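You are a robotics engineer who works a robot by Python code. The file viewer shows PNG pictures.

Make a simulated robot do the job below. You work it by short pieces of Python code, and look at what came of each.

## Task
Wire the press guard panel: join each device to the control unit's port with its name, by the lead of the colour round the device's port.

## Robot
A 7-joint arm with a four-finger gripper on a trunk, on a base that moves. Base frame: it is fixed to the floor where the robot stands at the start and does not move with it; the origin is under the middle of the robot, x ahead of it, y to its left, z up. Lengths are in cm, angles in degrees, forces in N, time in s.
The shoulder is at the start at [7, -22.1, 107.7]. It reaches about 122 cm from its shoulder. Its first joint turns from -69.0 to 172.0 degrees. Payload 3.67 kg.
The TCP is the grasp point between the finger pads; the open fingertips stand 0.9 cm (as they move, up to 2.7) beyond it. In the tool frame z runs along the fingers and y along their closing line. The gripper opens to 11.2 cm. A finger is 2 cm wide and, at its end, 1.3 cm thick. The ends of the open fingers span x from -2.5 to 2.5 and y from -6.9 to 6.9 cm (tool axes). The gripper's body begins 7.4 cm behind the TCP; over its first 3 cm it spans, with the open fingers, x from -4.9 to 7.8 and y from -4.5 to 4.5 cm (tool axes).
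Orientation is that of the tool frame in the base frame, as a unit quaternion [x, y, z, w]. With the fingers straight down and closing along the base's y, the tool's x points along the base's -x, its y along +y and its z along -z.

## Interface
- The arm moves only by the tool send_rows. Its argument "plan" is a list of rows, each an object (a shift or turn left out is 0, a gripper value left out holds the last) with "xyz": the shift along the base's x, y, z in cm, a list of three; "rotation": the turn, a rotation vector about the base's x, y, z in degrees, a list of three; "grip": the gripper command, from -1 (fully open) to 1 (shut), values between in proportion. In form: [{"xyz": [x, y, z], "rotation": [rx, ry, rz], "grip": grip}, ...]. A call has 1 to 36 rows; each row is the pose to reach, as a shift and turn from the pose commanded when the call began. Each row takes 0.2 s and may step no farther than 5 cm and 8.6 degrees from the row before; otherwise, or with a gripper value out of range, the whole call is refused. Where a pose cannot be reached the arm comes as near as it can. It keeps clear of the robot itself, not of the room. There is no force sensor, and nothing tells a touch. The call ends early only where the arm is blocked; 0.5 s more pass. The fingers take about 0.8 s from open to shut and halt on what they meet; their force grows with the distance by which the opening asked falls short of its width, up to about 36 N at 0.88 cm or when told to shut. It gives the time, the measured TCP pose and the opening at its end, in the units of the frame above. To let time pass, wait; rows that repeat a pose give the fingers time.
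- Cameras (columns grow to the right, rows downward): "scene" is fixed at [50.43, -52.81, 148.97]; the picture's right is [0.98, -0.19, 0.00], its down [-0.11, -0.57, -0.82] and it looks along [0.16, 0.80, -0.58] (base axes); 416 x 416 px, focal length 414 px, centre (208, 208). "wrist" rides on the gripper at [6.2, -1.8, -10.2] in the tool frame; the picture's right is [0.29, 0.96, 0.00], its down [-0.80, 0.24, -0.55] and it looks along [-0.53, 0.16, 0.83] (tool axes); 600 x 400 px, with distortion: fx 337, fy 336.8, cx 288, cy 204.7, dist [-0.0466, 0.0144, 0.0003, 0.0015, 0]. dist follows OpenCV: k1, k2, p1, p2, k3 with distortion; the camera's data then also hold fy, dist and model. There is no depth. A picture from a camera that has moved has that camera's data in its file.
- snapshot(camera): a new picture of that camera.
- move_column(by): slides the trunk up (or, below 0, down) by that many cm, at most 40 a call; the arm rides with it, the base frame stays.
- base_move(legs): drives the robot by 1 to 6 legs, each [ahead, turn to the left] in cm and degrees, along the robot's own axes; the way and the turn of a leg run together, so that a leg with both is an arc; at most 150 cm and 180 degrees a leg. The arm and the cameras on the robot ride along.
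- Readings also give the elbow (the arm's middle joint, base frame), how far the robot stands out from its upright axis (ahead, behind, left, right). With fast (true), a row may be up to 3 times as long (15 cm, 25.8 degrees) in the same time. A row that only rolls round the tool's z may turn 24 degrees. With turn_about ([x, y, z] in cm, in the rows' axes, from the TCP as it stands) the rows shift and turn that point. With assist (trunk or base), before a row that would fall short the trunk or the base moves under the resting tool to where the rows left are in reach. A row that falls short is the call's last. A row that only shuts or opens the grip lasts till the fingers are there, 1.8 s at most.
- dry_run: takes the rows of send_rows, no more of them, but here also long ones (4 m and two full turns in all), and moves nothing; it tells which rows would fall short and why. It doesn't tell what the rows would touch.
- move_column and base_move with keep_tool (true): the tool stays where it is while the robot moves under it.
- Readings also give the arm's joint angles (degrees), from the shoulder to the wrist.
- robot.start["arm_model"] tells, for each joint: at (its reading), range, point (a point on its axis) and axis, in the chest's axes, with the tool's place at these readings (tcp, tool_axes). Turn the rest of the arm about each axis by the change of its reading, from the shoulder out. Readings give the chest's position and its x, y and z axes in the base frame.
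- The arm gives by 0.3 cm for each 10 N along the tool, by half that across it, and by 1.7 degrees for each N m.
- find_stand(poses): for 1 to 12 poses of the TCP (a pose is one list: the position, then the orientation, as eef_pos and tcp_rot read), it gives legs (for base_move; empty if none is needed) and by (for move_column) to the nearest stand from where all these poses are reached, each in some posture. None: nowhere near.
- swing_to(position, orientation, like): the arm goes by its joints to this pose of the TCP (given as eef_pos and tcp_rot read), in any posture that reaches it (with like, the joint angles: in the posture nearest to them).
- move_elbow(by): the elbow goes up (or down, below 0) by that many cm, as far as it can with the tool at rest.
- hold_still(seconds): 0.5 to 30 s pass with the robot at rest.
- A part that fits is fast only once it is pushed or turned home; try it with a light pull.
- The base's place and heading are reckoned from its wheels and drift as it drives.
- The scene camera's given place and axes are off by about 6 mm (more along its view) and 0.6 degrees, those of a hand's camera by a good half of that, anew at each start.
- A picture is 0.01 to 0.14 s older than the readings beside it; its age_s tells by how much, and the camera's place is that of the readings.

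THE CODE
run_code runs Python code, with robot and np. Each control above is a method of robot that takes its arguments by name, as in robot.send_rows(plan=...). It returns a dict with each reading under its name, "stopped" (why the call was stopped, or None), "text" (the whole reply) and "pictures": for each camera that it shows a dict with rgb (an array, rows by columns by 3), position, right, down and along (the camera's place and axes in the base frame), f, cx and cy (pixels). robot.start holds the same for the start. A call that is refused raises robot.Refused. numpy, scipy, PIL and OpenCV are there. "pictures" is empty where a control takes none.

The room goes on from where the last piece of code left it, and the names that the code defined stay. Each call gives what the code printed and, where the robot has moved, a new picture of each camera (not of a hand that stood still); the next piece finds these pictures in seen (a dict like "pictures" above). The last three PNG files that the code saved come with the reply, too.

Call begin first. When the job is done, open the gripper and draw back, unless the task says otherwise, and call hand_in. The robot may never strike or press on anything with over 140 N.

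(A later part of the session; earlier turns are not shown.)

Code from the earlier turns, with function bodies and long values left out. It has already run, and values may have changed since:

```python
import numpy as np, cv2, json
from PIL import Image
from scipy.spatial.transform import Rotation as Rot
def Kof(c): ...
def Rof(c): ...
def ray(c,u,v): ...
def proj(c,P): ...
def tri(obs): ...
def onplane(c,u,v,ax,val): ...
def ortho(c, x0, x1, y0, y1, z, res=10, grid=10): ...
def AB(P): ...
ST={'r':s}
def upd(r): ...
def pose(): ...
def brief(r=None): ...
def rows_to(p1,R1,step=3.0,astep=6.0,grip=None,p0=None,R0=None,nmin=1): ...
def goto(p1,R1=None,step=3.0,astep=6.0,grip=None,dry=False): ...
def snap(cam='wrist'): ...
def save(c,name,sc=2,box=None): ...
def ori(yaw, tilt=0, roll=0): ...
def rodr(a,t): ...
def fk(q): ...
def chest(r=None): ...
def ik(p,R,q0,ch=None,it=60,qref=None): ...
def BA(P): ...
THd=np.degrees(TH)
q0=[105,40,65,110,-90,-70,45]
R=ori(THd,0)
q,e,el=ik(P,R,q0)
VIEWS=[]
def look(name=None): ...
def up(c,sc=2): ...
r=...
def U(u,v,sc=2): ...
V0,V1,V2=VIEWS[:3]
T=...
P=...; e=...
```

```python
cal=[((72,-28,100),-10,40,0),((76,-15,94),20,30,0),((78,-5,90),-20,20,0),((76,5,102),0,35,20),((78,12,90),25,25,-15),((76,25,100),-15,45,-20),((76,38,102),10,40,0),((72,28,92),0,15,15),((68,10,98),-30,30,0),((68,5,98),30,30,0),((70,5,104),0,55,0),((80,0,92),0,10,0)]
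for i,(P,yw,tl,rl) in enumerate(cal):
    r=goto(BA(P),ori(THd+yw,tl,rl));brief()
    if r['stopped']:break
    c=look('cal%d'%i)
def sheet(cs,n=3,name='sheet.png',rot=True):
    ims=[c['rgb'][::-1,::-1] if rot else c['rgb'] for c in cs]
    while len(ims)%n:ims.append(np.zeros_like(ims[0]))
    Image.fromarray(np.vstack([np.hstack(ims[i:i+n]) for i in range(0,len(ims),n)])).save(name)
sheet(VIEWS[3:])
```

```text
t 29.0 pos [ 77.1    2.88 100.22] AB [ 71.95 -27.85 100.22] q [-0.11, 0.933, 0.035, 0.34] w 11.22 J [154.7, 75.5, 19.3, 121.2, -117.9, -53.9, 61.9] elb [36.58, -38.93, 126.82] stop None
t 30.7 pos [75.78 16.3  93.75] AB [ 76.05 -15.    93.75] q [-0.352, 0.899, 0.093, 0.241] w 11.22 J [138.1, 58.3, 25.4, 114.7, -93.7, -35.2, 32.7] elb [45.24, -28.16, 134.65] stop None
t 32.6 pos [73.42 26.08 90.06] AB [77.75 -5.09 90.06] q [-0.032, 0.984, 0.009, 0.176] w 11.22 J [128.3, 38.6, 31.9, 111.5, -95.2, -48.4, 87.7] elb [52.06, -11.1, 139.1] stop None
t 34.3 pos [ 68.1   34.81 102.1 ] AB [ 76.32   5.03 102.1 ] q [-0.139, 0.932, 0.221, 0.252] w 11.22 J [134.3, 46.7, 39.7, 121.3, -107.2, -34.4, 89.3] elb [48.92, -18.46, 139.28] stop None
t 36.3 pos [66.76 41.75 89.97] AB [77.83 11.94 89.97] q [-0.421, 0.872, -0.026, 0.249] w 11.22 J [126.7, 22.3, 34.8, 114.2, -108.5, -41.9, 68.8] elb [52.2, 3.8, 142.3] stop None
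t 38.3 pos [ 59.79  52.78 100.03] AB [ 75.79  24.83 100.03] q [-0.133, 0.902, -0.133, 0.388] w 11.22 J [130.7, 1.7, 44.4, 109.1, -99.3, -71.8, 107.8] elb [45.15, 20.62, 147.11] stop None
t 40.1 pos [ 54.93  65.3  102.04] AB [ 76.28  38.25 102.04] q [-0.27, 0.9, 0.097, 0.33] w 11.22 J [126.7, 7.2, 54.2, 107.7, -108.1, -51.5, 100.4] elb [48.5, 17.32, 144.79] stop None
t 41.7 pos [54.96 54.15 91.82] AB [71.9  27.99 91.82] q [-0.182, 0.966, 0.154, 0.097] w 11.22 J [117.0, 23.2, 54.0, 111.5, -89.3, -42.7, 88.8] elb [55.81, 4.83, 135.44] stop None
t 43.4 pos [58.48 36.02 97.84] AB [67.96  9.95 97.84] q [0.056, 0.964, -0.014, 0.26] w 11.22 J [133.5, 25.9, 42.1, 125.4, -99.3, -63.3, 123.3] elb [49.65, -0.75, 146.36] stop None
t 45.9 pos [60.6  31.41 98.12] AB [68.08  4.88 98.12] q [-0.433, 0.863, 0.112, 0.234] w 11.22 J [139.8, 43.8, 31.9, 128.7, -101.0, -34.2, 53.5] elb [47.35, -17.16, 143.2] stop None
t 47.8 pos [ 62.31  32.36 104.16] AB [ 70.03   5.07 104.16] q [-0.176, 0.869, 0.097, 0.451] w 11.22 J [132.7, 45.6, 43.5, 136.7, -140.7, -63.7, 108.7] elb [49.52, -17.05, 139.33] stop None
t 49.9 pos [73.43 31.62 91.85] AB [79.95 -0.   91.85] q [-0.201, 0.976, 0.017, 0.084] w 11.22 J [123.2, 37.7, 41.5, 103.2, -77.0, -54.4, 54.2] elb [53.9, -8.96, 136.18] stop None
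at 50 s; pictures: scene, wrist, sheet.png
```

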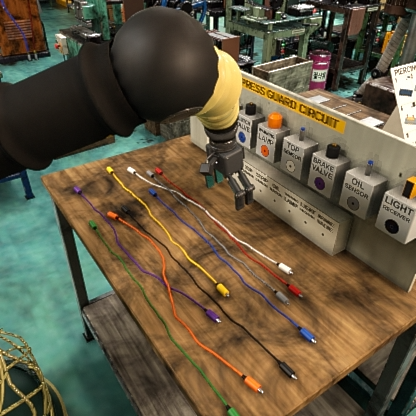

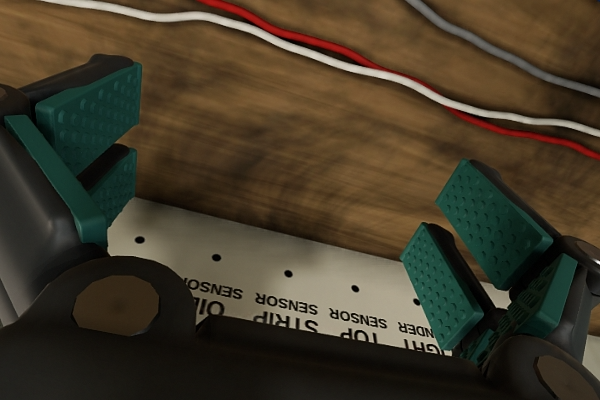

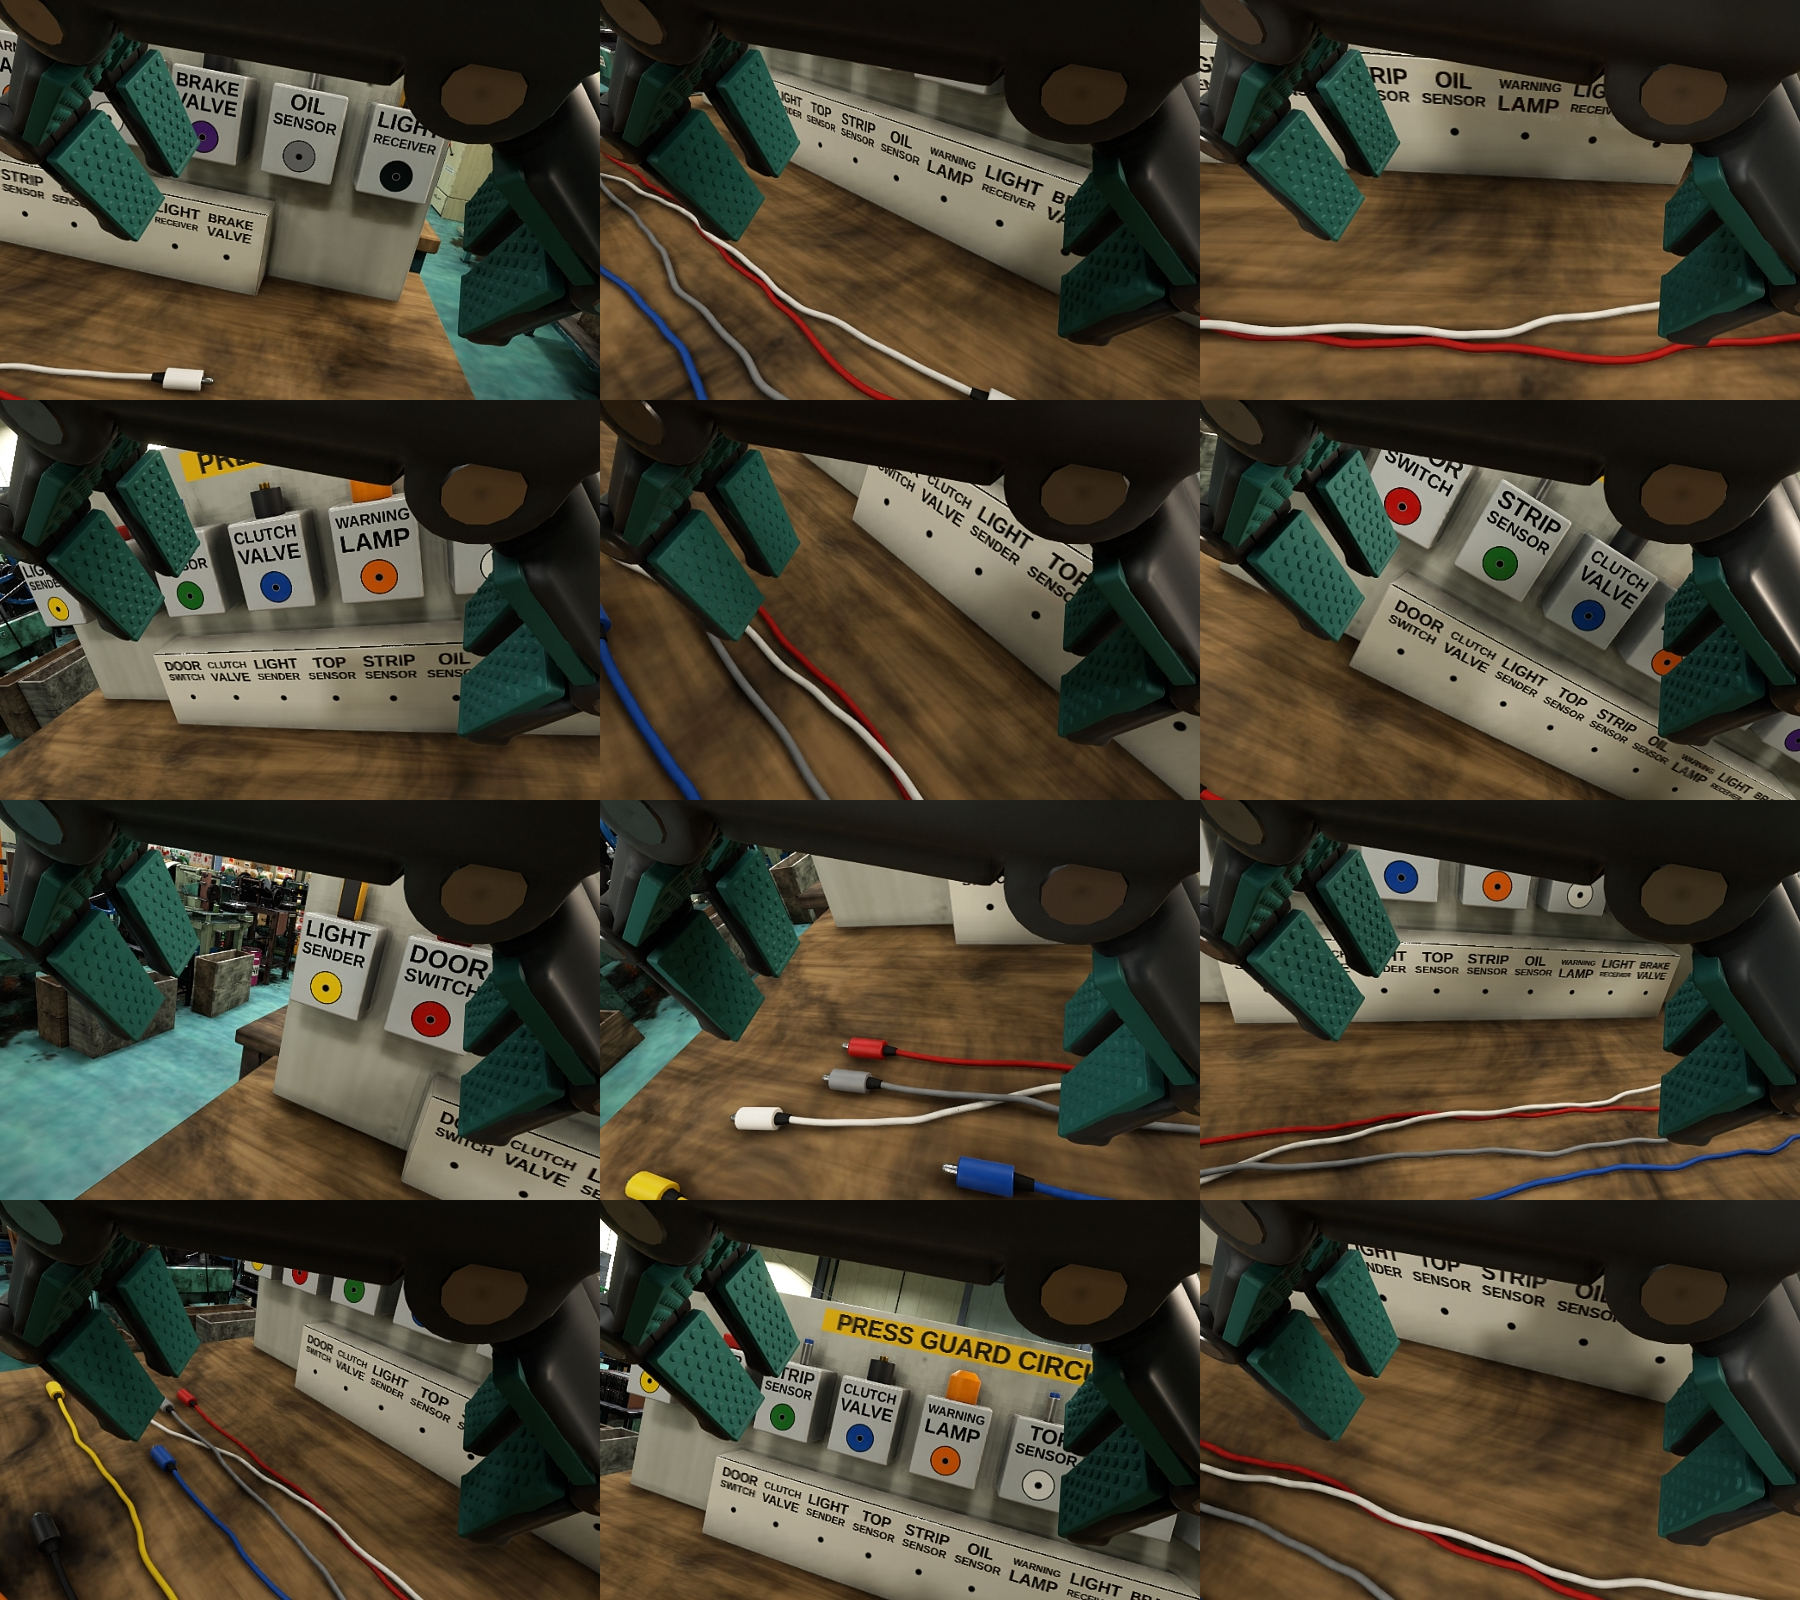

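```python
from scipy.optimize import least_squares
from scipy import ndimage as ndi
MASK_OPEN=np.zeros((400,600),np.uint8)
cv2.fillPoly(MASK_OPEN,[np.array([(0,0),(600,0),(600,228),(560,218),(505,172),(465,153),(430,198),(424,218),(397,257),(448,352),(205,310),(197,288),(152,252),(112,248),(140,200),(145,58),(95,48),(0,80)])],1)
# panel frame: origin at middle unit port (5); x into the panel, y to the left, z up
PAN={'o':BA((94.67,3.76,84.25)),'R':Rot.from_euler('z',22.1,degrees=True)}
def PW(L): return PAN['R'].apply(np.array(L,float))+PAN['o']
def PL(P): return PAN['R'].inv().apply(np.array(P,float)-PAN['o'])
CU=['red','blue','yellow','white','green','grey','orange','black','purple']
DV=['yellow','red','green','blue','orange','white','purple','grey','black']
HOLE={('c',n):np.array([0,24-6*i,0.]) for i,n in enumerate(CU)}
HOLE.update({('d',n):np.array([0,40-10*i,12.9]) for i,n in enumerate(DV)})
def projf(c,P):
    Q=(np.array(P,float)-c['position'])@Rof(c);x=Q[...,0]/Q[...,2];y=Q[...,1]/Q[...,2]
    d=c.get('dist',None);r2=x*x+y*y;bad=(Q[...,2]<=0)|(r2>2.5)
    if d is not None:
        k=1+d[0]*r2+d[1]*r2*r2
        x,y=x*k+2*d[2]*x*y+d[3]*(r2+2*x*x),y*k+d[2]*(r2+2*y*y)+2*d[3]*x*y
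    u=x*c['f']+c['cx'];v=y*c.get('fy',c['f'])+c['cy']
    return np.stack([np.where(bad,-1000,u),v],-1)
def facepatch(c,y0,y1,z0,z1,res,img=None,x=0,interp=cv2.INTER_CUBIC):
    ys=y1-np.arange(int(round((y1-y0)*res))+1)/res;zs=z1-np.arange(int(round((z1-z0)*res))+1)/res
    Z,Y=np.meshgrid(zs,ys,indexing='ij');L=np.stack([np.full_like(Y,x),Y,Z],-1)
    uv=projf(c,PW(L.reshape(-1,3))).reshape(*Y.shape,2).astype(np.float32)
    return cv2.remap(c['rgb'] if img is None else img,uv[...,0],uv[...,1],interp)
def findhole(c,key,mask=MASK_OPEN,rad=1.0):
    h=HOLE[key];res=40;H=rad+0.6
    uv=projf(c,PW(h))
    if not(5<uv[0]<595 and 5<uv[1]<395):return None
    pt=facepatch(c,h[1]-H,h[1]+H,h[2]-H,h[2]+H,res).astype(float);m=facepatch(c,h[1]-H,h[1]+H,h[2]-H,h[2]+H,res,mask,interp=cv2.INTER_NEAREST)
    g=np.log(pt.max(2)+8)
    d=ndi.gaussian_filter(g,0.38*res)-ndi.gaussian_filter(g,0.14*res)
    n=g.shape[0];yy,xx=np.mgrid[:n,:n];c0=(n-1)/2
    d[np.hypot(yy-c0,xx-c0)>rad*res]=-9
    i,j=np.unravel_index(d.argmax(),d.shape)
    if d.max()<0.25:return None
    g=pt.max(2)
    for _ in range(5):
        rr=np.hypot(yy-i,xx-j);ring=(rr>0.45*res)&(rr<0.6*res)
        if m[rr<0.6*res].min()==0:return None
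        bg=np.median(g[ring]);lo=np.percentile(g[rr<0.2*res],30)
        w=np.clip((bg-g)/(bg-lo)*1.6-0.4,0,1)*(rr<0.45*res)
        if w.sum()<=0:return None
        i=(w*yy).sum()/w.sum();j=(w*xx).sum()/w.sum()
    L=np.array([0,h[1]+H-j/res,h[2]+H-i/res])
    return projf(c,PW(L)),L-h,np.sqrt(w.sum()/np.pi)/res
OBS=[]
for vi,c in enumerate(VIEWS):
    out=[]
    for k in HOLE:
        f=findhole(c,k)
        if f is not None:OBS.append((vi,k,f[0]));out.append('%s%s(%.2f %.2f r%.2f)'%(k[0],k[1][:3],f[1][1],f[1][2],f[2]))
    print(vi,' '.join(out))
for c in VIEWS[:6]:
    R=Rot.from_quat(c['q']);print(R.inv().apply(c['position']-c['p']),np.degrees((R.inv()*Rot.from_matrix(Rof(c))).as_rotvec()))
print(repr(c['position']),c['right'].tolist())
```

```text
0 cred(0.02 0.03 r0.33) cblu(0.02 0.08 r0.33) cyel(0.04 0.13 r0.34) dyel(0.14 -0.06 r0.32) dred(0.11 0.01 r0.27) dgre(0.10 0.08 r0.27)
1 cred(0.05 -0.14 r0.33) cblu(0.05 -0.09 r0.32) cyel(0.03 -0.05 r0.33) cwhi(0.02 -0.02 r0.33) cgre(0.02 0.02 r0.33) cgre(0.02 0.04 r0.33) cora(0.03 0.08 r0.33) dgre(0.14 -0.10 r0.27) dblu(0.10 -0.04 r0.27) dora(0.09 0.02 r0.30) dwhi(0.09 0.07 r0.34)
2 cred(0.10 -0.30 r0.32) cgre(0.02 -0.15 r0.32) cgre(0.02 -0.12 r0.33) cora(0.01 -0.09 r0.33) cbla(0.02 -0.05 r0.33) cpur(0.02 -0.02 r0.33) dwhi(0.07 -0.10 r0.34) dpur(0.07 -0.05 r0.26) dgre(0.10 -0.01 r0.30)
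3 cgre(0.18 -0.10 r0.34) cgre(0.15 -0.06 r0.33) cbla(0.12 0.01 r0.33) cpur(0.13 0.04 r0.33) dgre(0.19 0.04 r0.30) dbla(-0.87 -0.46 r0.36)
4 cwhi(0.05 0.04 r0.32) cgre(0.03 0.08 r0.33) cgre(-0.01 0.11 r0.33) cora(-0.02 0.14 r0.34) cbla(-0.02 0.18 r0.34)
5 cgre(0.20 0.13 r0.34) cora(0.21 0.17 r0.34) cbla(0.24 0.21 r0.34)
6 cred(0.19 0.01 r0.33) cblu(0.15 0.05 r0.33) cyel(0.13 0.10 r0.33) cwhi(0.11 0.14 r0.34) cgre(0.10 0.17 r0.34) dyel(0.38 -0.01 r0.32) dgre(0.22 0.08 r0.26) dblu(0.17 0.13 r0.28) dora(0.15 0.18 r0.32)
7 cred(-0.01 0.04 r0.34) cblu(-0.05 0.08 r0.33) cyel(-0.07 0.11 r0.34) cwhi(-0.08 0.15 r0.34)
8 cred(0.17 -0.11 r0.34) cblu(0.16 -0.08 r0.34) cyel(0.16 -0.05 r0.33) cwhi(0.16 -0.02 r0.33) cgre(0.18 0.01 r0.33) cgre(0.20 0.04 r0.34) cora(0.22 0.06 r0.34) dred(0.23 -0.10 r0.30) dgre(0.21 -0.07 r0.29) dblu(0.21 -0.03 r0.28)
9 cred(-0.21 0.02 r0.34) dyel(-0.15 -0.05 r0.33) dred(-0.16 -0.01 r0.30)
10 cred(0.27 0.15 r0.34)
11 cyel(0.33 0.05 r0.34) cwhi(0.33 0.09 r0.34) cgre(0.33 0.13 r0.34) cgre(0.35 0.17 r0.33) cora(0.36 0.21 r0.32) cbla(0.40 0.25 r0.32) cpur(0.43 0.28 r0.32) dblu(0.39 0.08 r0.28) dora(0.41 0.13 r0.31) dwhi(0.45 0.18 r0.34)
12 cred(-0.11 0.09 r0.32) cblu(-0.12 0.12 r0.32) cyel(-0.12 0.17 r0.33) cwhi(-0.12 0.22 r0.33) dgre(-0.02 0.10 r0.27)
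13 cred(0.05 -0.09 r0.33) cblu(0.04 -0.05 r0.33) cyel(0.03 0.01 r0.33) cwhi(0.03 0.05 r0.33) cgre(0.05 0.09 r0.33) cgre(0.07 0.14 r0.33) dgre(0.11 -0.06 r0.27) dblu(0.09 -0.01 r0.27) dora(0.12 0.07 r0.31) dwhi(0.16 0.13 r0.34)
14 cwhi(0.28 0.36 r0.34) cgre(0.23 0.39 r0.34) cgre(0.21 0.45 r0.34) cora(0.19 0.48 r0.34)
[  6.15  -1.95 -10.23] [-28.85 -21.54  70.96]
[  6.24  -2.04 -10.18] [-29.   -21.54  70.97]
[  6.22  -1.87 -10.13] [-28.92 -21.51  70.9 ]
[  6.03  -1.87 -10.01] [-28.87 -21.33  71.08]
[  6.17  -1.96 -10.18] [-29.09 -21.53  70.93]
[  6.    -1.93 -10.16] [-28.84 -21.49  70.99]
array([64.42, 23.5 , 97.5 ]) [-0.333, 0.9382, -0.0945]
at 50 s; pictures: none, as the robot has not moved
```

```python
OBS=[o for o in OBS if o[1]!=('d','black')]
NOM_T=np.mean([Rot.from_quat(c['q']).inv().apply(c['position']-c['p']) for c in VIEWS],0)
NOM_R=Rot.from_matrix([(Rot.from_quat(c['q']).inv()*Rot.from_matrix(Rof(c))).as_matrix() for c in VIEWS]).mean()
print(NOM_T,NOM_R.as_matrix())
def mkcam(c,p,R):
    d=dict(c);M=R.as_matrix();d['position']=np.array(p);d['right'],d['down'],d['along']=M[:,0],M[:,1],M[:,2];return d
def toolpose(c,src):
    pa,Ra=c['p'],Rot.from_quat(c['q'])
    Rb=Rot.from_matrix(Rof(c))*NOM_R.inv();pb=c['position']-Rb.apply(NOM_T)
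    if src=='tcp':return pa,Ra
    if src=='cam':return pb,Rb
    return (pa+pb)/2,Rot.from_quat([Ra.as_quat(),Rb.as_quat()]).mean()
def BAfit(src,views,obs,sp=0.07,sr=0.1):
    TP=[toolpose(c,src) for c in views];n=len(views)
    by=[[o for o in obs if o[0]==i] for i in range(n)]
    def res(x,full=False):
        mt=NOM_T+x[:3];mR=NOM_R*Rot.from_rotvec(np.radians(x[3:6]));o=PAN['o']+x[6:9];PR=PAN['R']*Rot.from_rotvec(np.radians(x[9:12]))
        out=[]
        for i,c in enumerate(views):
            e=x[15+6*i:21+6*i];p=TP[i][0]+e[:3];R=Rot.from_rotvec(np.radians(e[3:]))*TP[i][1]
            if not by[i]:continue
            cc=mkcam(c,p+R.apply(mt),R*mR)
            L=np.array([HOLE[k]+(x[12:15] if k[0]=='d' else 0) for _,k,_ in by[i]])
            out.append((projf(cc,PR.apply(L)+o)-np.array([u for _,_,u in by[i]])).ravel())
        px=np.concatenate(out)
        if full:return px
        e=x[15:].reshape(-1,6)
        return np.r_[px/0.12,x[:3]/0.4,x[3:6]/0.4,e[:,:3].ravel()/sp,e[:,3:].ravel()/sr]
    f=least_squares(res,np.zeros(15+6*n));sd=np.sqrt(np.diag(np.linalg.inv(f.jac.T@f.jac)))
    e=f.x[15:].reshape(-1,6)
    print(src,'cost',round(2*f.cost,1),'px rms',res(f.x,1).std().round(3),'\n x',f.x[:15],'\n sd',sd[:15],'\n view sd',e.std(0))
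    return f
fits={k:BAfit(k,VIEWS,OBS) for k in('tcp','cam','avg')}
```

```text
[  6.11  -1.88 -10.2 ] [[ 0.29 -0.8  -0.53]
 [ 0.96  0.24  0.16]
 [ 0.   -0.55  0.83]]
tcp cost 49.5 px rms 0.037 
 x [-0.46  0.06 -0.08 -0.01 -0.01  0.22  0.23  0.26  0.42 -0.06 -0.99  0.13  0.23  0.   -0.  ] 
 sd [   0.07    0.07    0.07    0.08    0.07    0.06    0.06    0.07    0.09    2.96 2527.1     1.35  568.94    0.     10.23] 
 view sd [0.04 0.04 0.04 0.03 0.04 0.07]
cam cost 47.8 px rms 0.034 
 x [-0.46 -0.04  0.12 -0.05 -0.01  0.24  0.38  0.23  0.27 -0.02 -0.72  0.13  0.17  0.01 -0.  ] 
 sd [   0.07    0.07    0.07    0.08    0.07    0.06    0.06    0.07    0.09    3.15 2709.91    0.59  610.05    0.      7.97] 
 view sd [0.04 0.05 0.06 0.04 0.03 0.05]
avg cost 31.2 px rms 0.033 
 x [-0.46  0.01  0.02 -0.03 -0.01  0.23  0.3   0.25  0.35 -0.04  0.39  0.13 -0.08  0.01  0.  ] 
 sd [   0.07    0.07    0.07    0.08    0.07    0.06    0.06    0.07    0.09    3.57 3063.99    1.18  689.86    0.      4.22] 
 view sd [0.03 0.03 0.03 0.03 0.03 0.04]
at 50 s; pictures: none, as the robot has not moved
```

```python
def BAfit(src,views,obs,sp=0.05,sr=0.06):
    TP=[toolpose(c,src) for c in views];n=len(views)
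    by=[[o for o in obs if o[0]==i] for i in range(n)]
    def res(x,full=False):
        mt=NOM_T+x[:3];mR=NOM_R*Rot.from_rotvec(np.radians(x[3:6]));o=PAN['o']+x[6:9];PR=PAN['R']*Rot.from_rotvec(np.radians(x[9:12]))
        out=[]
        for i,c in enumerate(views):
            e=x[15+6*i:21+6*i];p=TP[i][0]+e[:3];R=Rot.from_rotvec(np.radians(e[3:]))*TP[i][1]
            if not by[i]:continue
            cc=mkcam(c,p+R.apply(mt),R*mR)
            L=np.array([HOLE[k]+(x[12:15] if k[0]=='d' else 0) for _,k,_ in by[i]])
            out.append((projf(cc,PR.apply(L)+o)-np.array([u for _,_,u in by[i]])).ravel())
        px=np.concatenate(out)
        if full:return px
        e=x[15:].reshape(-1,6)
        return np.r_[px/0.06,x[:3]/0.4,x[3:6]/0.4,e[:,:3].ravel()/sp,e[:,3:].ravel()/sr,x[10]/0.02]
    f=least_squares(res,np.zeros(15+6*n));sd=np.sqrt(np.diag(np.linalg.inv(f.jac.T@f.jac)))
    e=f.x[15:].reshape(-1,6)
    print(src,'cost',round(2*f.cost,1),'px rms',res(f.x,1).std().round(3),'\n x',f.x[:15].round(3).tolist(),'\n sd',sd[:15],'\n view sd',e.std(0))
    return f
f=BAfit('avg',VIEWS,OBS);x=f.x
MT=NOM_T+x[:3];MR=NOM_R*Rot.from_rotvec(np.radians(x[3:6]))
PAN={'o':PAN['o']+x[6:9],'R':PAN['R']*Rot.from_rotvec(np.radians(x[9:12]))}
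for k in HOLE:
    if k[0]=='d':HOLE[k]=HOLE[k]+x[12:15]
print(PAN['o'],PAN['R'].as_euler('xyz',degrees=True),MT)
CAL=[]
for i,c in enumerate(VIEWS):
    p,R=toolpose(c,'avg');e=x[15+6*i:21+6*i];p=p+e[:3];R=Rot.from_rotvec(np.radians(e[3:]))*R
    CAL.append(mkcam(c,p+R.apply(MT),R*MR))
def look(name=None):
    r=robot.snapshot(camera='wrist');c=dict(r['pictures']['wrist']);rr=ST['r']
    c['p']=np.array(rr['eef_pos']);c['q']=np.array(rr['tcp_rot']);c['w']=rr['grip_width'];c['J']=rr['joint angles'];c['name']=name
    p,R=toolpose(c,'avg');d=mkcam(c,p+R.apply(MT),R*MR);d['tp']=p;d['tR']=R
    VIEWS.append(d);return d
YAW=PAN['R'].as_euler('xyz',degrees=True)[2]
def grip(g,n=1):
    return upd(robot.send_rows(plan=[{'grip':float(g)}]*n))
r=goto(PW((-18,0,6)),ori(YAW,15))
r=grip(0.7);brief();c=look();up(c).save('w.png')
sc=snap('scene');save(sc,'s.png',6,(150,110,320,280))
```

```text
avg cost 90.8 px rms 0.031 
 x [-0.468, 0.008, 0.017, -0.029, -0.006, 0.228, 0.309, 0.253, 0.351, -0.045, -0.0, 0.142, 0.008, 0.006, 0.001] 
 sd [0.05 0.05 0.05 0.05 0.04 0.04 0.04 0.05 0.06 0.04 0.02 0.04 0.01 0.   0.  ] 
 view sd [0.04 0.03 0.04 0.03 0.03 0.04]
[85.77 41.15 84.6 ] [-0.05  0.   22.24] [  5.64  -1.87 -10.18]
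t 51.7 pos [69.15 34.4  90.63] AB [77.12  4.24 90.63] q [-0.192, 0.973, 0.025, 0.129] w 1.69 J [124.0, 35.4, 40.3, 110.2, -87.2, -49.5, 68.7] elb [53.88, -7.57, 137.85] stop None
at 52 s; pictures: scene, wrist, w.png, s.png
```

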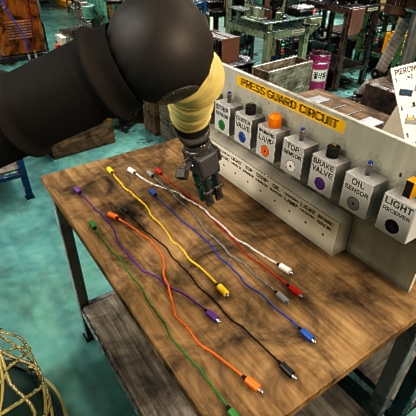

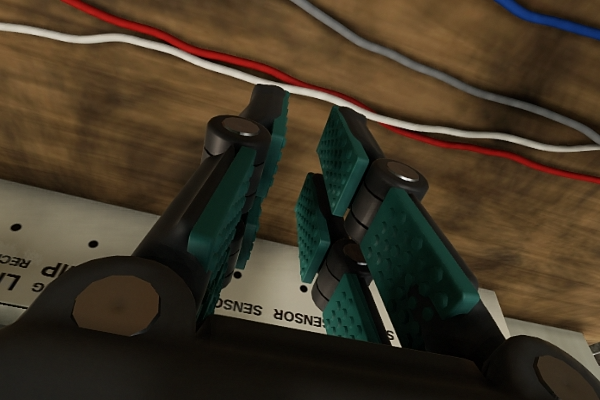

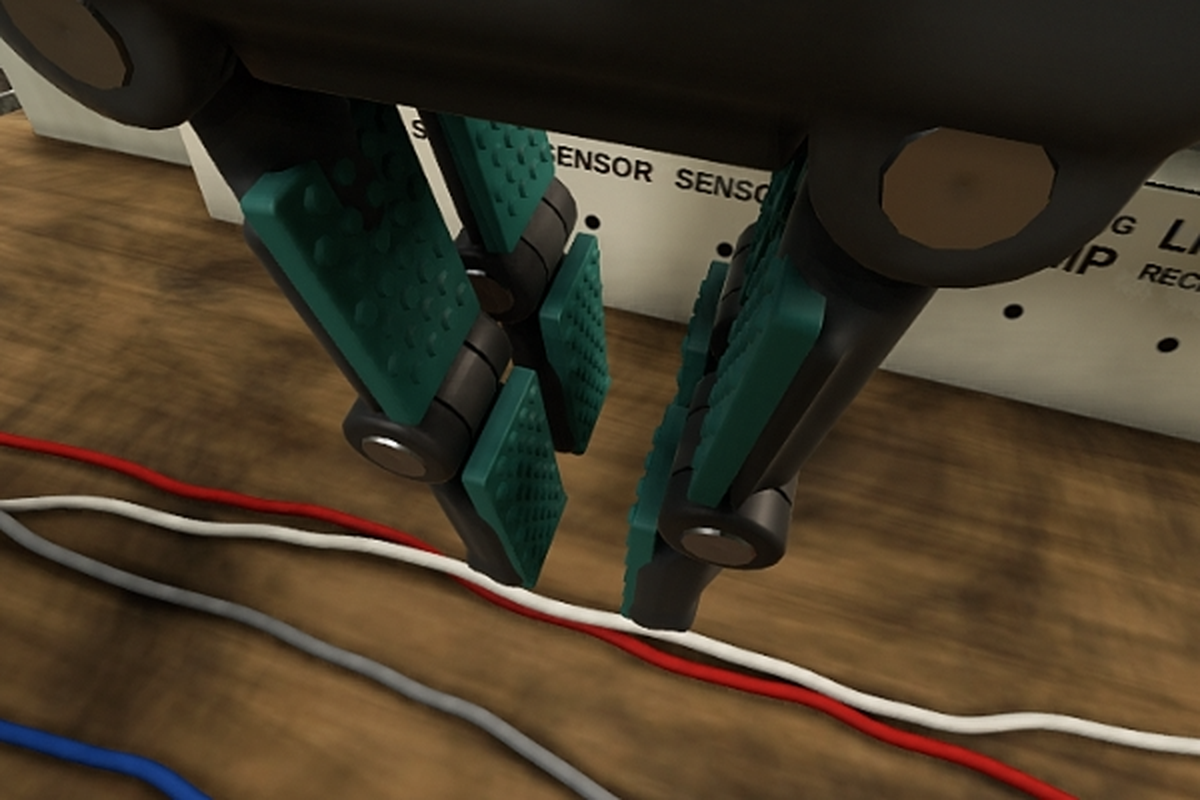

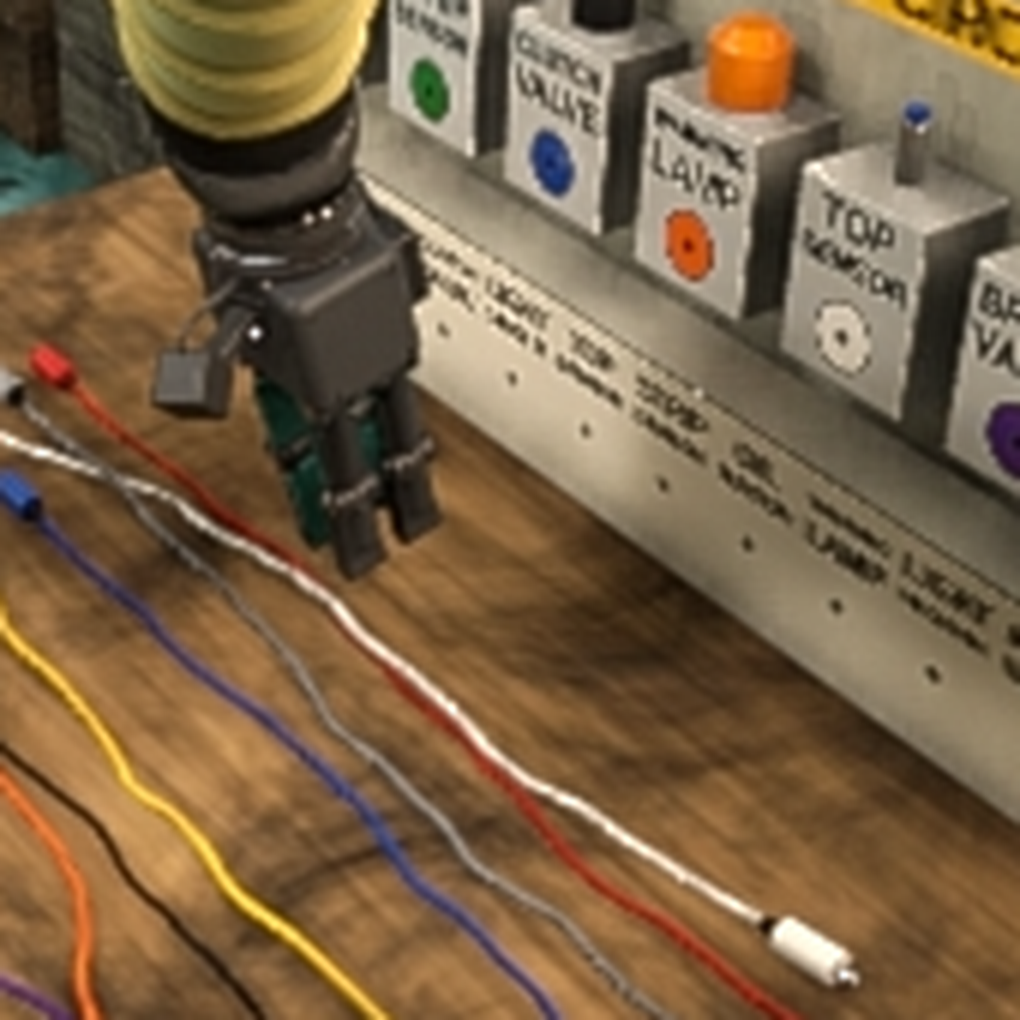

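```python
TC=mkcam(c,MT,MR)   # camera in the tool frame
for n,uv in dict(r_tip_r=(527,588),r_tip_f=(567,497),r_top_f=(533,370),r_top_r=(490,480),f_tip_r=(587,453),f_tip_f=(610,385),f_top_f=(597,237),f_top_r=(558,320)).items():
    print(n,onplane(TC,*U(*uv),1,0.87))
print('neg tip rear',onplane(TC,*U(622,614),1,-0.87))
r=grip(-1)
cs=[]
# red left plug is near (57.4,64.6), white right plug near (82,13.5)
for P,yw,tl in [((57.4,63,88),YAW+90,0),((57.4,64.5,87),YAW+30,-10),((56,64.5,87),YAW,-5)]:
    goto(P,ori(yw,tl));brief();cs.append(look())
for i,c in enumerate(cs):up(c).save('p%d.png'%i)
```

```text
r_tip_r [2.56 0.87 1.93]
r_tip_f [0.45 0.87 2.41]
r_top_f [ 0.82  0.87 -2.55]
r_top_r [ 2.46  0.87 -2.32]
f_tip_r [-0.8   0.87  2.76]
f_tip_f [-2.5   0.87  2.54]
f_top_f [-2.07  0.87 -2.4 ]
f_top_r [-0.19  0.87 -2.46]
neg tip rear [ 2.38 -0.87  2.46]
t 56.5 pos [57.44 62.82 88.09] AB [77.6  34.98 88.09] q [0.83, -0.557, 0.001, -0.001] w 11.18 J [107.3, 9.2, 60.2, 86.3, -69.6, -65.6, -20.0] elb [55.59, 18.63, 128.94] stop None
t 59.7 pos [57.23 64.77 87.  ] AB [78.18 36.85 87.  ] q [-0.441, 0.893, -0.037, -0.079] w 11.18 J [107.7, 2.0, 54.6, 76.3, -55.6, -71.2, 31.0] elb [53.37, 24.55, 129.25] stop None
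t 62.0 pos [56.09 64.39 86.87] AB [76.98 36.95 86.87] q [-0.188, 0.981, -0.009, -0.042] w 11.18 J [111.8, 2.6, 50.4, 82.5, -53.6, -60.7, 62.6] elb [52.57, 23.39, 132.61] stop None
at 62 s; pictures: scene, wrist, p0.png, p1.png, p2.png
```

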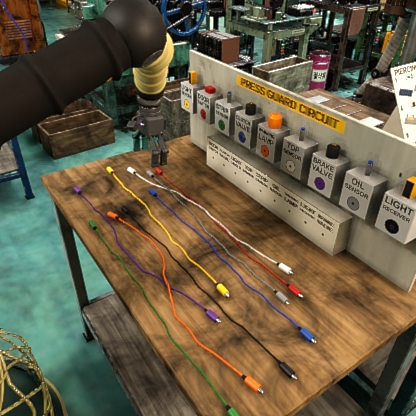

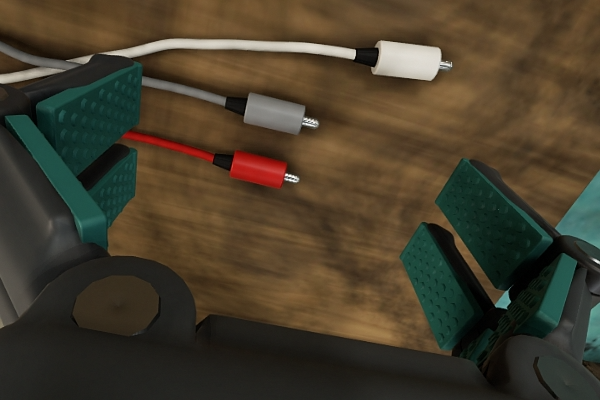

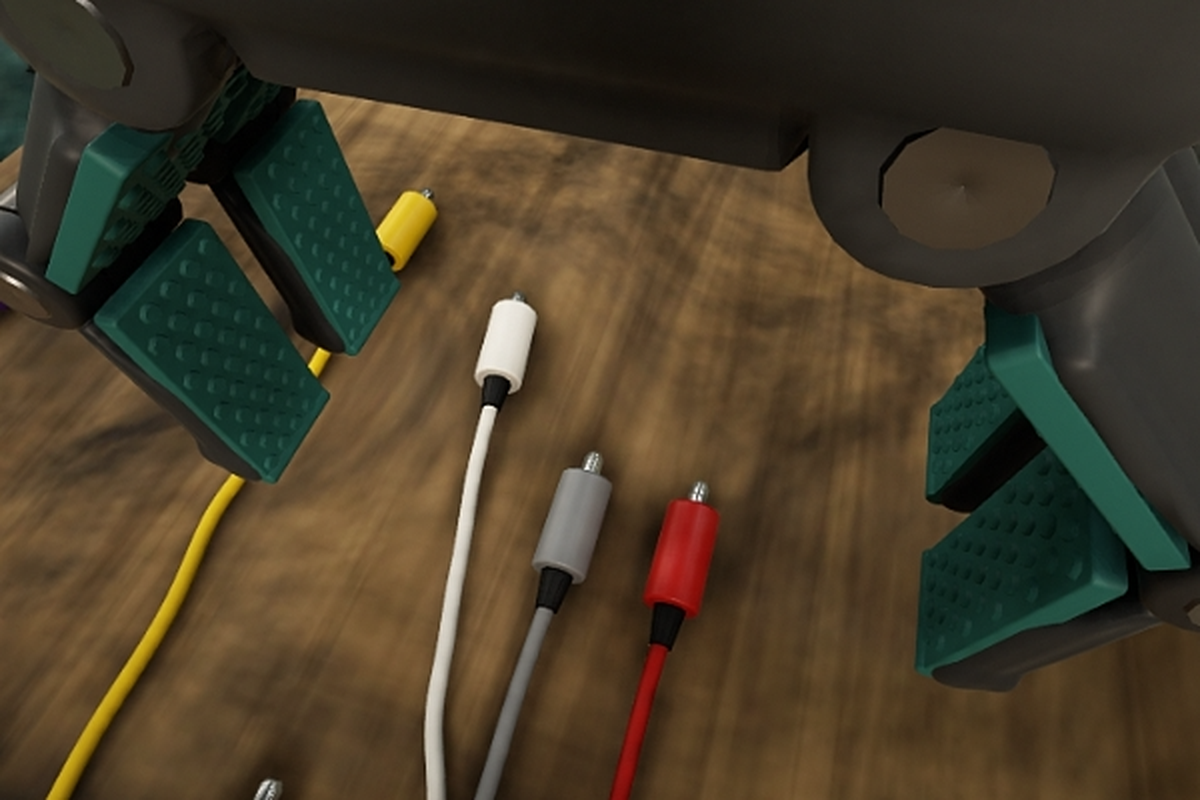

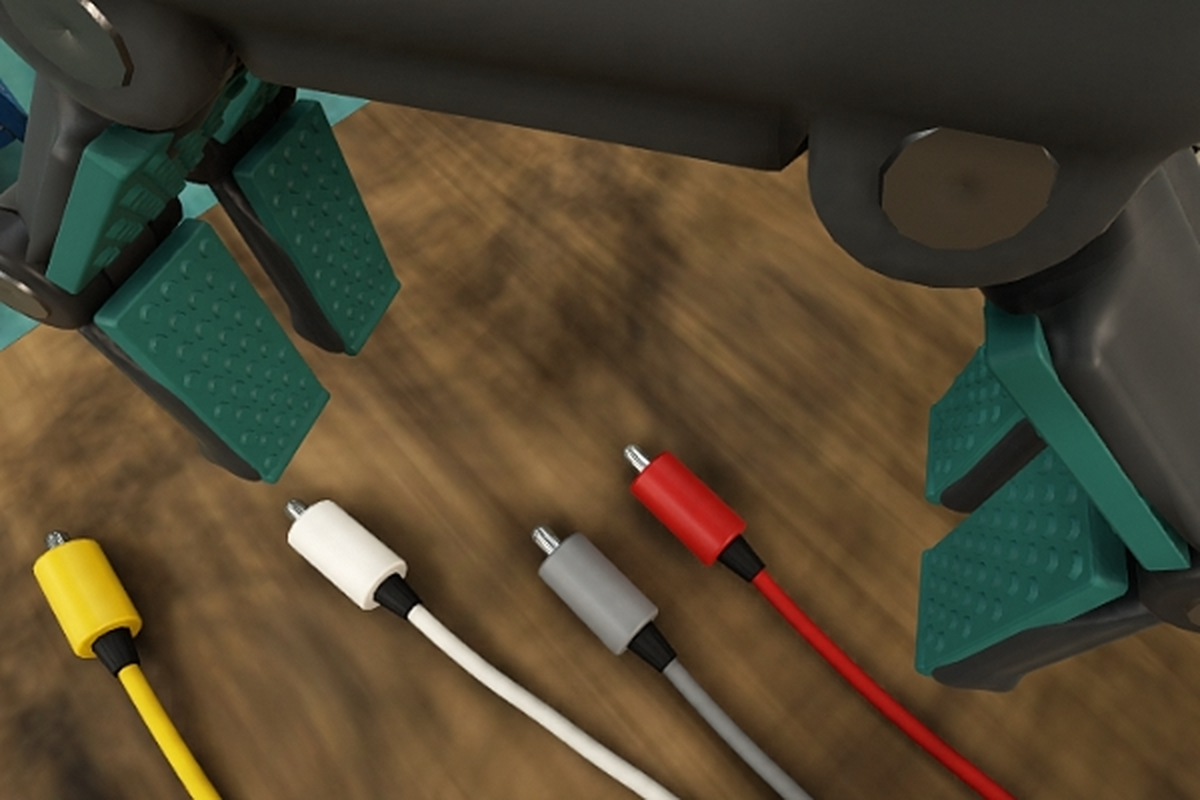

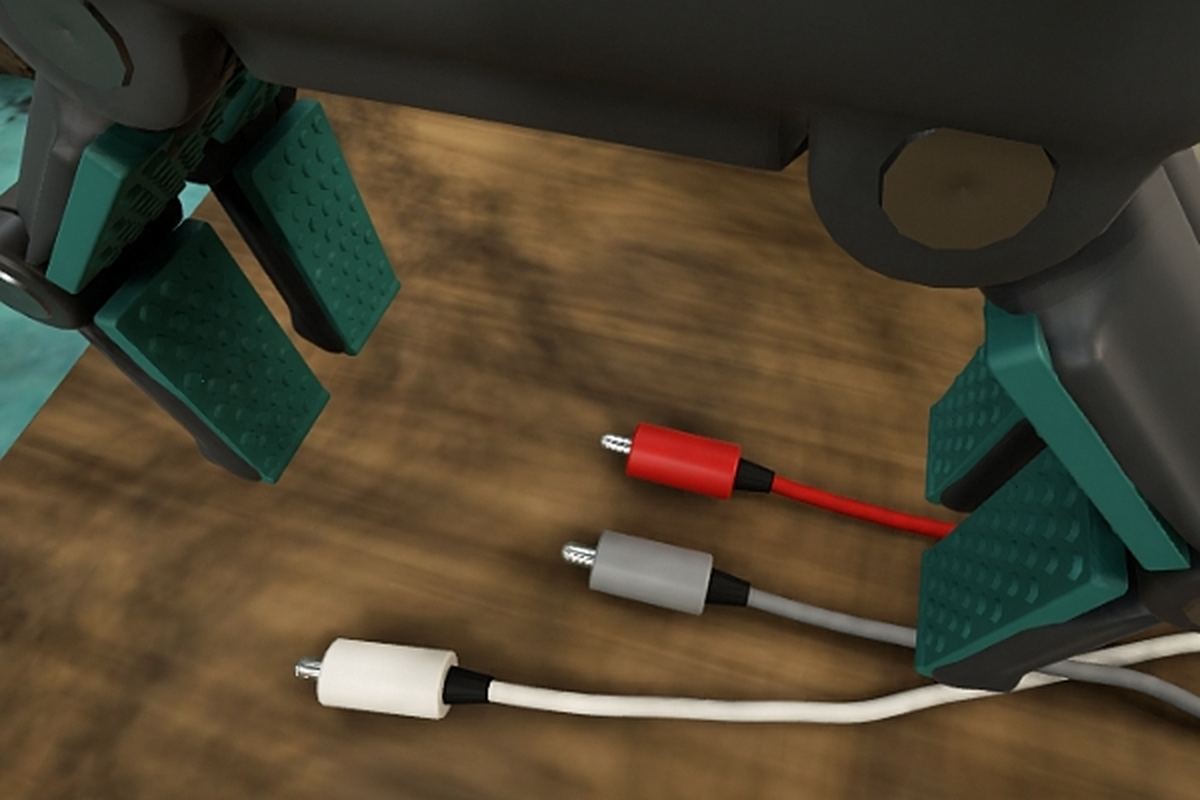

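```python
from scipy.spatial import ConvexHull
def basis(d):
    d=d/np.linalg.norm(d);a=np.cross(d,[0,0,1.]) if abs(d[2])<.9 else np.cross(d,[0,1.,0]);a/=np.linalg.norm(a);return d,a,np.cross(a,d)
def silh(c,F,d,r,L,ns=10,nr=12):
    # 3D points on the outline of a cylinder (front centre F, axis d to the pin); part ids 0,1 sides, 2 front, 3 rear
    d=d/np.linalg.norm(d);v=c['position']-F;h=v@d;w=v-h*d;D=np.linalg.norm(w);e1=w/D;e2=np.cross(d,e1);al=np.arccos(r/D)
    pts=[];ids=[];tan=[]
    for k,sg in enumerate((1,-1)):
        for t in np.linspace(.08,.92,ns):pts.append(F-d*L*t+r*(np.cos(al)*e1+sg*np.sin(al)*e2));ids.append(k);tan.append(d)
    for k,(C,vis) in enumerate(((F,h>0),(F-d*L,h<-L))):
        an=np.linspace(al+.15,2*np.pi-al-.15,nr) if vis else np.linspace(-al+.15,al-.15,nr)
        for t in an:pts.append(C+r*(np.cos(t)*e1+np.sin(t)*e2));ids.append(2+k);tan.append(-np.sin(t)*e1+np.cos(t)*e2)
    return np.array(pts),np.array(ids),np.array(tan)
def sil2(c,F,d,r,L):
    P,ids,T=silh(c,F,d,r,L);uv=projf(c,P);t=projf(c,P+0.01*T)-uv;n=np.stack([t[:,1],-t[:,0]],1);n/=np.linalg.norm(n,axis=1)[:,None]
    cen=projf(c,F-d*L/2);n*=np.sign(((uv-cen)*n).sum(1))[:,None];return uv,n,ids
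def samp(img,uv):
    return cv2.remap(img,uv[...,0].astype(np.float32),uv[...,1].astype(np.float32),cv2.INTER_LINEAR,borderMode=cv2.BORDER_REPLICATE)
def edges(c,uv,n,rng):
    if 'lab' not in c:c['lab']=cv2.cvtColor(c['rgb'].astype(np.float32)/255,cv2.COLOR_RGB2Lab)
    ts=np.arange(-rng-2,rng+2.01,.25);S=samp(c['lab'],uv[:,None]+n[:,None]*ts[None,:,None])
    g=np.linalg.norm(ndi.gaussian_filter1d(S,2.0,axis=1,order=1)*[1,1.3,1.3],axis=2)*4
    gw=g*np.exp(-.5*(ts/(rng*0.9))**2);gw[:,:8]=0;gw[:,-8:]=0
    i=gw.argmax(1);k=np.arange(len(i))
    for _ in range(3):i=np.clip(i+(g[k,i+1]>g[k,i]).astype(int)-(g[k,i-1]>g[k,i]).astype(int),2,len(ts)-3)
    a,b,cc=g[k,i-1],g[k,i],g[k,i+1];den=a-2*b+cc;off=np.clip(np.where(den<-1e-6,.5*(a-cc)/np.minimum(den,-1e-6),0),-1,1)
    return uv+n*(ts[i]+off*.25)[:,None],b
def fitcyl(cams,fun,x0,prior=None,rngs=(6,4,2.5,1.5,1.5),masks=None,parts=None):
    x=np.array(x0,float)
    for rng in rngs:
        E=[]
        for j,c in enumerate(cams):
            uv,n,ids=sil2(c,*fun(x));e,st=edges(c,uv,n,rng);w=np.clip(st/5,0,1)
            w*=(uv[:,0]>3)&(uv[:,0]<596)&(uv[:,1]>3)&(uv[:,1]<396)
            if masks is not None and masks[j] is not None:w*=samp(masks[j].astype(np.float32),uv[:,None])[:,0]>.99
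            if parts is not None:w*=np.array(parts)[ids]
            E.append((e,n,w))
        def res(x):
            o=[((sil2(c,*fun(x))[0]-e)*n).sum(1)*w for c,(e,n,w) in zip(cams,E)]
            if prior:o.append(prior(x))
            return np.concatenate(o)
        f=least_squares(res,x,loss='cauchy',f_scale=max(.35,rng/5),x_scale=0.1,max_nfev=25);x=f.x
    return x,np.median(np.abs(f.fun)),E
def dirv(yaw,pit=0):
    y,p=np.radians(yaw),np.radians(pit);return np.array([np.cos(y)*np.cos(p),np.sin(y)*np.cos(p),np.sin(p)])
def drawfit(c,F,d,r,L,sc=8,half=55,E=None,extra=()):
    uv,n,ids=sil2(c,F,d,r,L);ce=np.round(projf(c,F-d*L*.3)).astype(int)
    im=np.array(Image.fromarray(c['rgb']).crop((ce[0]-half,ce[1]-half,ce[0]+half,ce[1]+half)).resize((2*half*sc,2*half*sc),Image.LANCZOS))
    T=lambda p:tuple(int(round(z)) for z in (p-ce+half+.5)*sc-.5)
    for p in uv:cv2.circle(im,T(p),2,(0,255,255),-1)
    if E is not None:
        for p,w in zip(E[0],E[2]):
            if w>.3:cv2.circle(im,T(p),1,(255,0,255),-1)
    for P in extra:cv2.drawMarker(im,T(projf(c,P)),(255,255,0),0,12,1)
    return im[::-1,::-1]
Fp,e=tri([(cs[2],*U(633,447)),(cs[1],*U(650,474)),(cs[0],*U(693,512))]);Bp,e2=tri([(cs[2],*U(733,472)),(cs[1],*U(728,541)),(cs[0],*U(673,597))]);Tip,e3=tri([(cs[2],*U(601,440)),(cs[1],*U(628,449)),(cs[0],*U(701,484))])
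print(Fp,e,Bp,e2,Tip,e3)
d=Fp-Bp;fun=lambda x:(x[:3],dirv(x[3],x[4]),x[5],x[6])
x,m,E=fitcyl(cs,fun,[*Fp,np.degrees(np.arctan2(d[1],d[0])),0,.9,3.0]);print(x.round(3).tolist(),m,(Tip-x[:3])@dirv(x[3]))
Image.fromarray(np.hstack([drawfit(c,*fun(x),sc=5,E=e,extra=[x[:3]+dirv(x[3])*0.9]) for c,e in zip(cs,E)])).save('fit.png')
```

```text
[58.13 65.47 80.96] [0.06 0.06 0.11] [59.16 63.04 81.21] [0.09 0.12 0.04] [57.82 66.33 80.89] [0.02 0.09 0.11]
code17:7: RuntimeWarning: invalid value encountered in arccos
  d=d/np.linalg.norm(d);v=c['position']-F;h=v@d;w=v-h*d;D=np.linalg.norm(w);e1=w/D;e2=np.cross(d,e1);al=np.arccos(r/D)
[58.056, 65.473, 81.237, 113.454, 3.794, 0.726, 2.718] 0.3623287389178361 0.8803133445139218
at 62 s; pictures: fit.png
```

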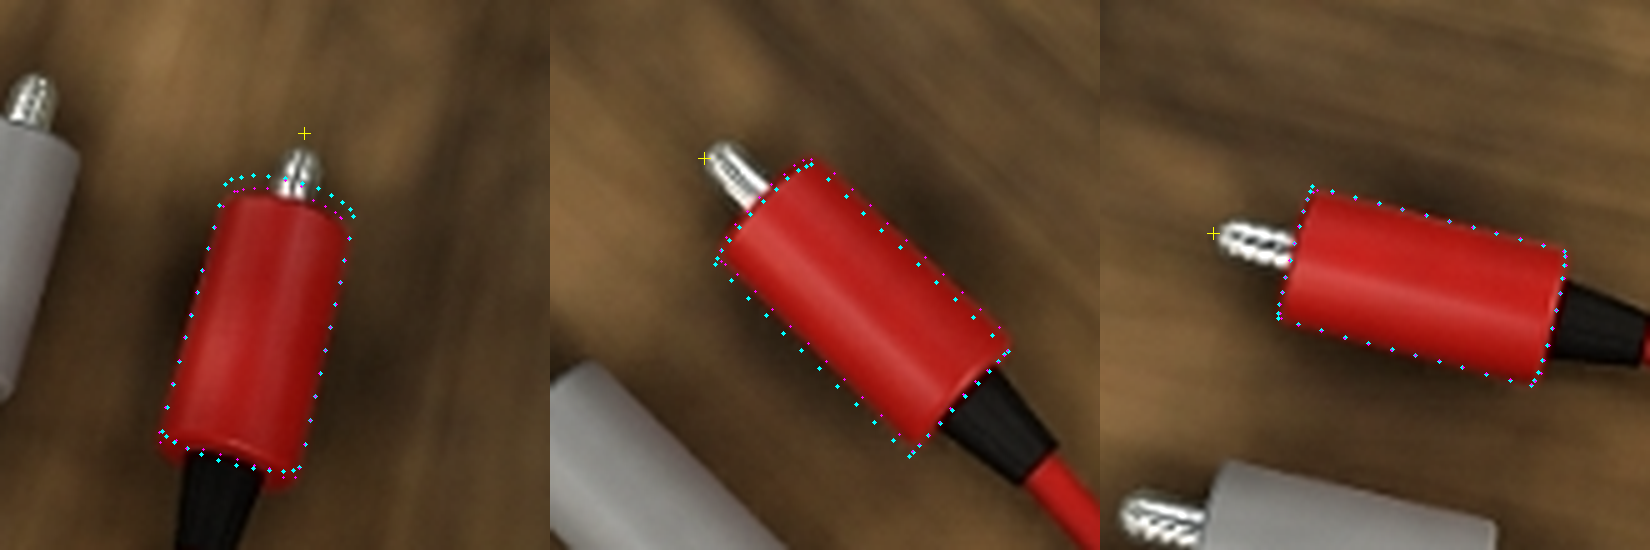

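```python
def silh(c,F,d,r,L,ns=12,nr=14):
    d=d/np.linalg.norm(d);v=c['position']-F;h=v@d;w=v-h*d;D=np.linalg.norm(w);e1=w/D;e2=np.cross(d,e1);al=np.arccos(min(r/D,.99))
    t=np.linspace(.08,.92,ns)[:,None];pts=[];ids=[];tan=[]
    for k,sg in enumerate((1,-1)):
        pts.append(F-d*L*t+r*(np.cos(al)*e1+sg*np.sin(al)*e2));ids+=[k]*ns;tan.append(np.tile(d,(ns,1)))
    for k,(C,vis) in enumerate(((F,h>0),(F-d*L,h<-L))):
        if k==0:a=np.linspace(.30,al-.2,nr//2)
        else:a=np.linspace(.85,al-.2,nr//2)
        an=np.r_[-a,a]
        if vis:an=np.pi-an
        an=an[:,None];pts.append(C+r*(np.cos(an)*e1+np.sin(an)*e2));ids+=[2+k]*len(an);tan.append(-np.sin(an)*e1+np.cos(an)*e2)
    return np.vstack(pts),np.array(ids),np.vstack(tan)
init={'red':[(693,512),(650,474),(633,447)],'grey':[(588,483),(563,555),(595,559)],'white':[(514,313),(311,523),(327,677)]}
rear={'red':(733,472),'grey':(708,586),'white':(447,684)}
X=[]
for n in init:
    F=onplane(cs[2],*U(*init[n][2]),2,81.05);B=onplane(cs[2],*U(*rear[n]),2,81.05);d=F-B
    X+=[*F,np.degrees(np.arctan2(d[1],d[0])),0]
X=np.array(X+[.75,2.65]+[0]*9)
def get(X,i,j):
    c=cs[j];c.setdefault('lab',cv2.cvtColor(c['rgb'].astype(np.float32)/255,cv2.COLOR_RGB2Lab));cc=dict(c);cc['position']=c['position']+X[17+3*j:20+3*j]
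    x=X[5*i:5*i+5];return cc,x[:3],dirv(x[3],x[4]),X[15],X[16]
for rng in(7,5,3,2,1.5):
    E={}
    for i in range(3):
        for j in range(3):
            a=get(X,i,j);uv,n,ids=sil2(*a);e,st=edges(a[0],uv,n,rng);E[i,j]=(e,n,np.clip(st/5,0,1))
    def res(X):
        return np.concatenate([((sil2(*get(X,i,j))[0]-E[i,j][0])*E[i,j][1]).sum(1)*E[i,j][2] for i,j in E]+[X[17:]/0.2,X[[4,9,14]]/2])
    f=least_squares(res,X,loss='soft_l1',f_scale=.4,x_scale=.1);X=f.x
print(X[:15].reshape(3,5),X[15:17].tolist(),X[17:].reshape(3,3),np.median(abs(f.fun)))
Image.fromarray(np.vstack([np.hstack([drawfit(*get(X,i,j),sc=4,half=55,E=E[i,j],extra=[get(X,i,j)[1]+get(X,i,j)[2]*.85]) for j in range(3)]) for i in range(3)])).save('fit.png')
```

```text
[[ 58.14  65.49  80.98 112.75  -0.44]
 [ 55.23  64.35  80.99 114.31  -0.18]
 [ 49.36  67.51  81.01 122.72  -0.91]] [0.7317523208969079, 2.7267919403557905] [[ 0.03  0.13  0.02]
 [-0.02 -0.08 -0.05]
 [-0.01 -0.01  0.03]] 0.1206901743293424
at 62 s; pictures: fit.png
```

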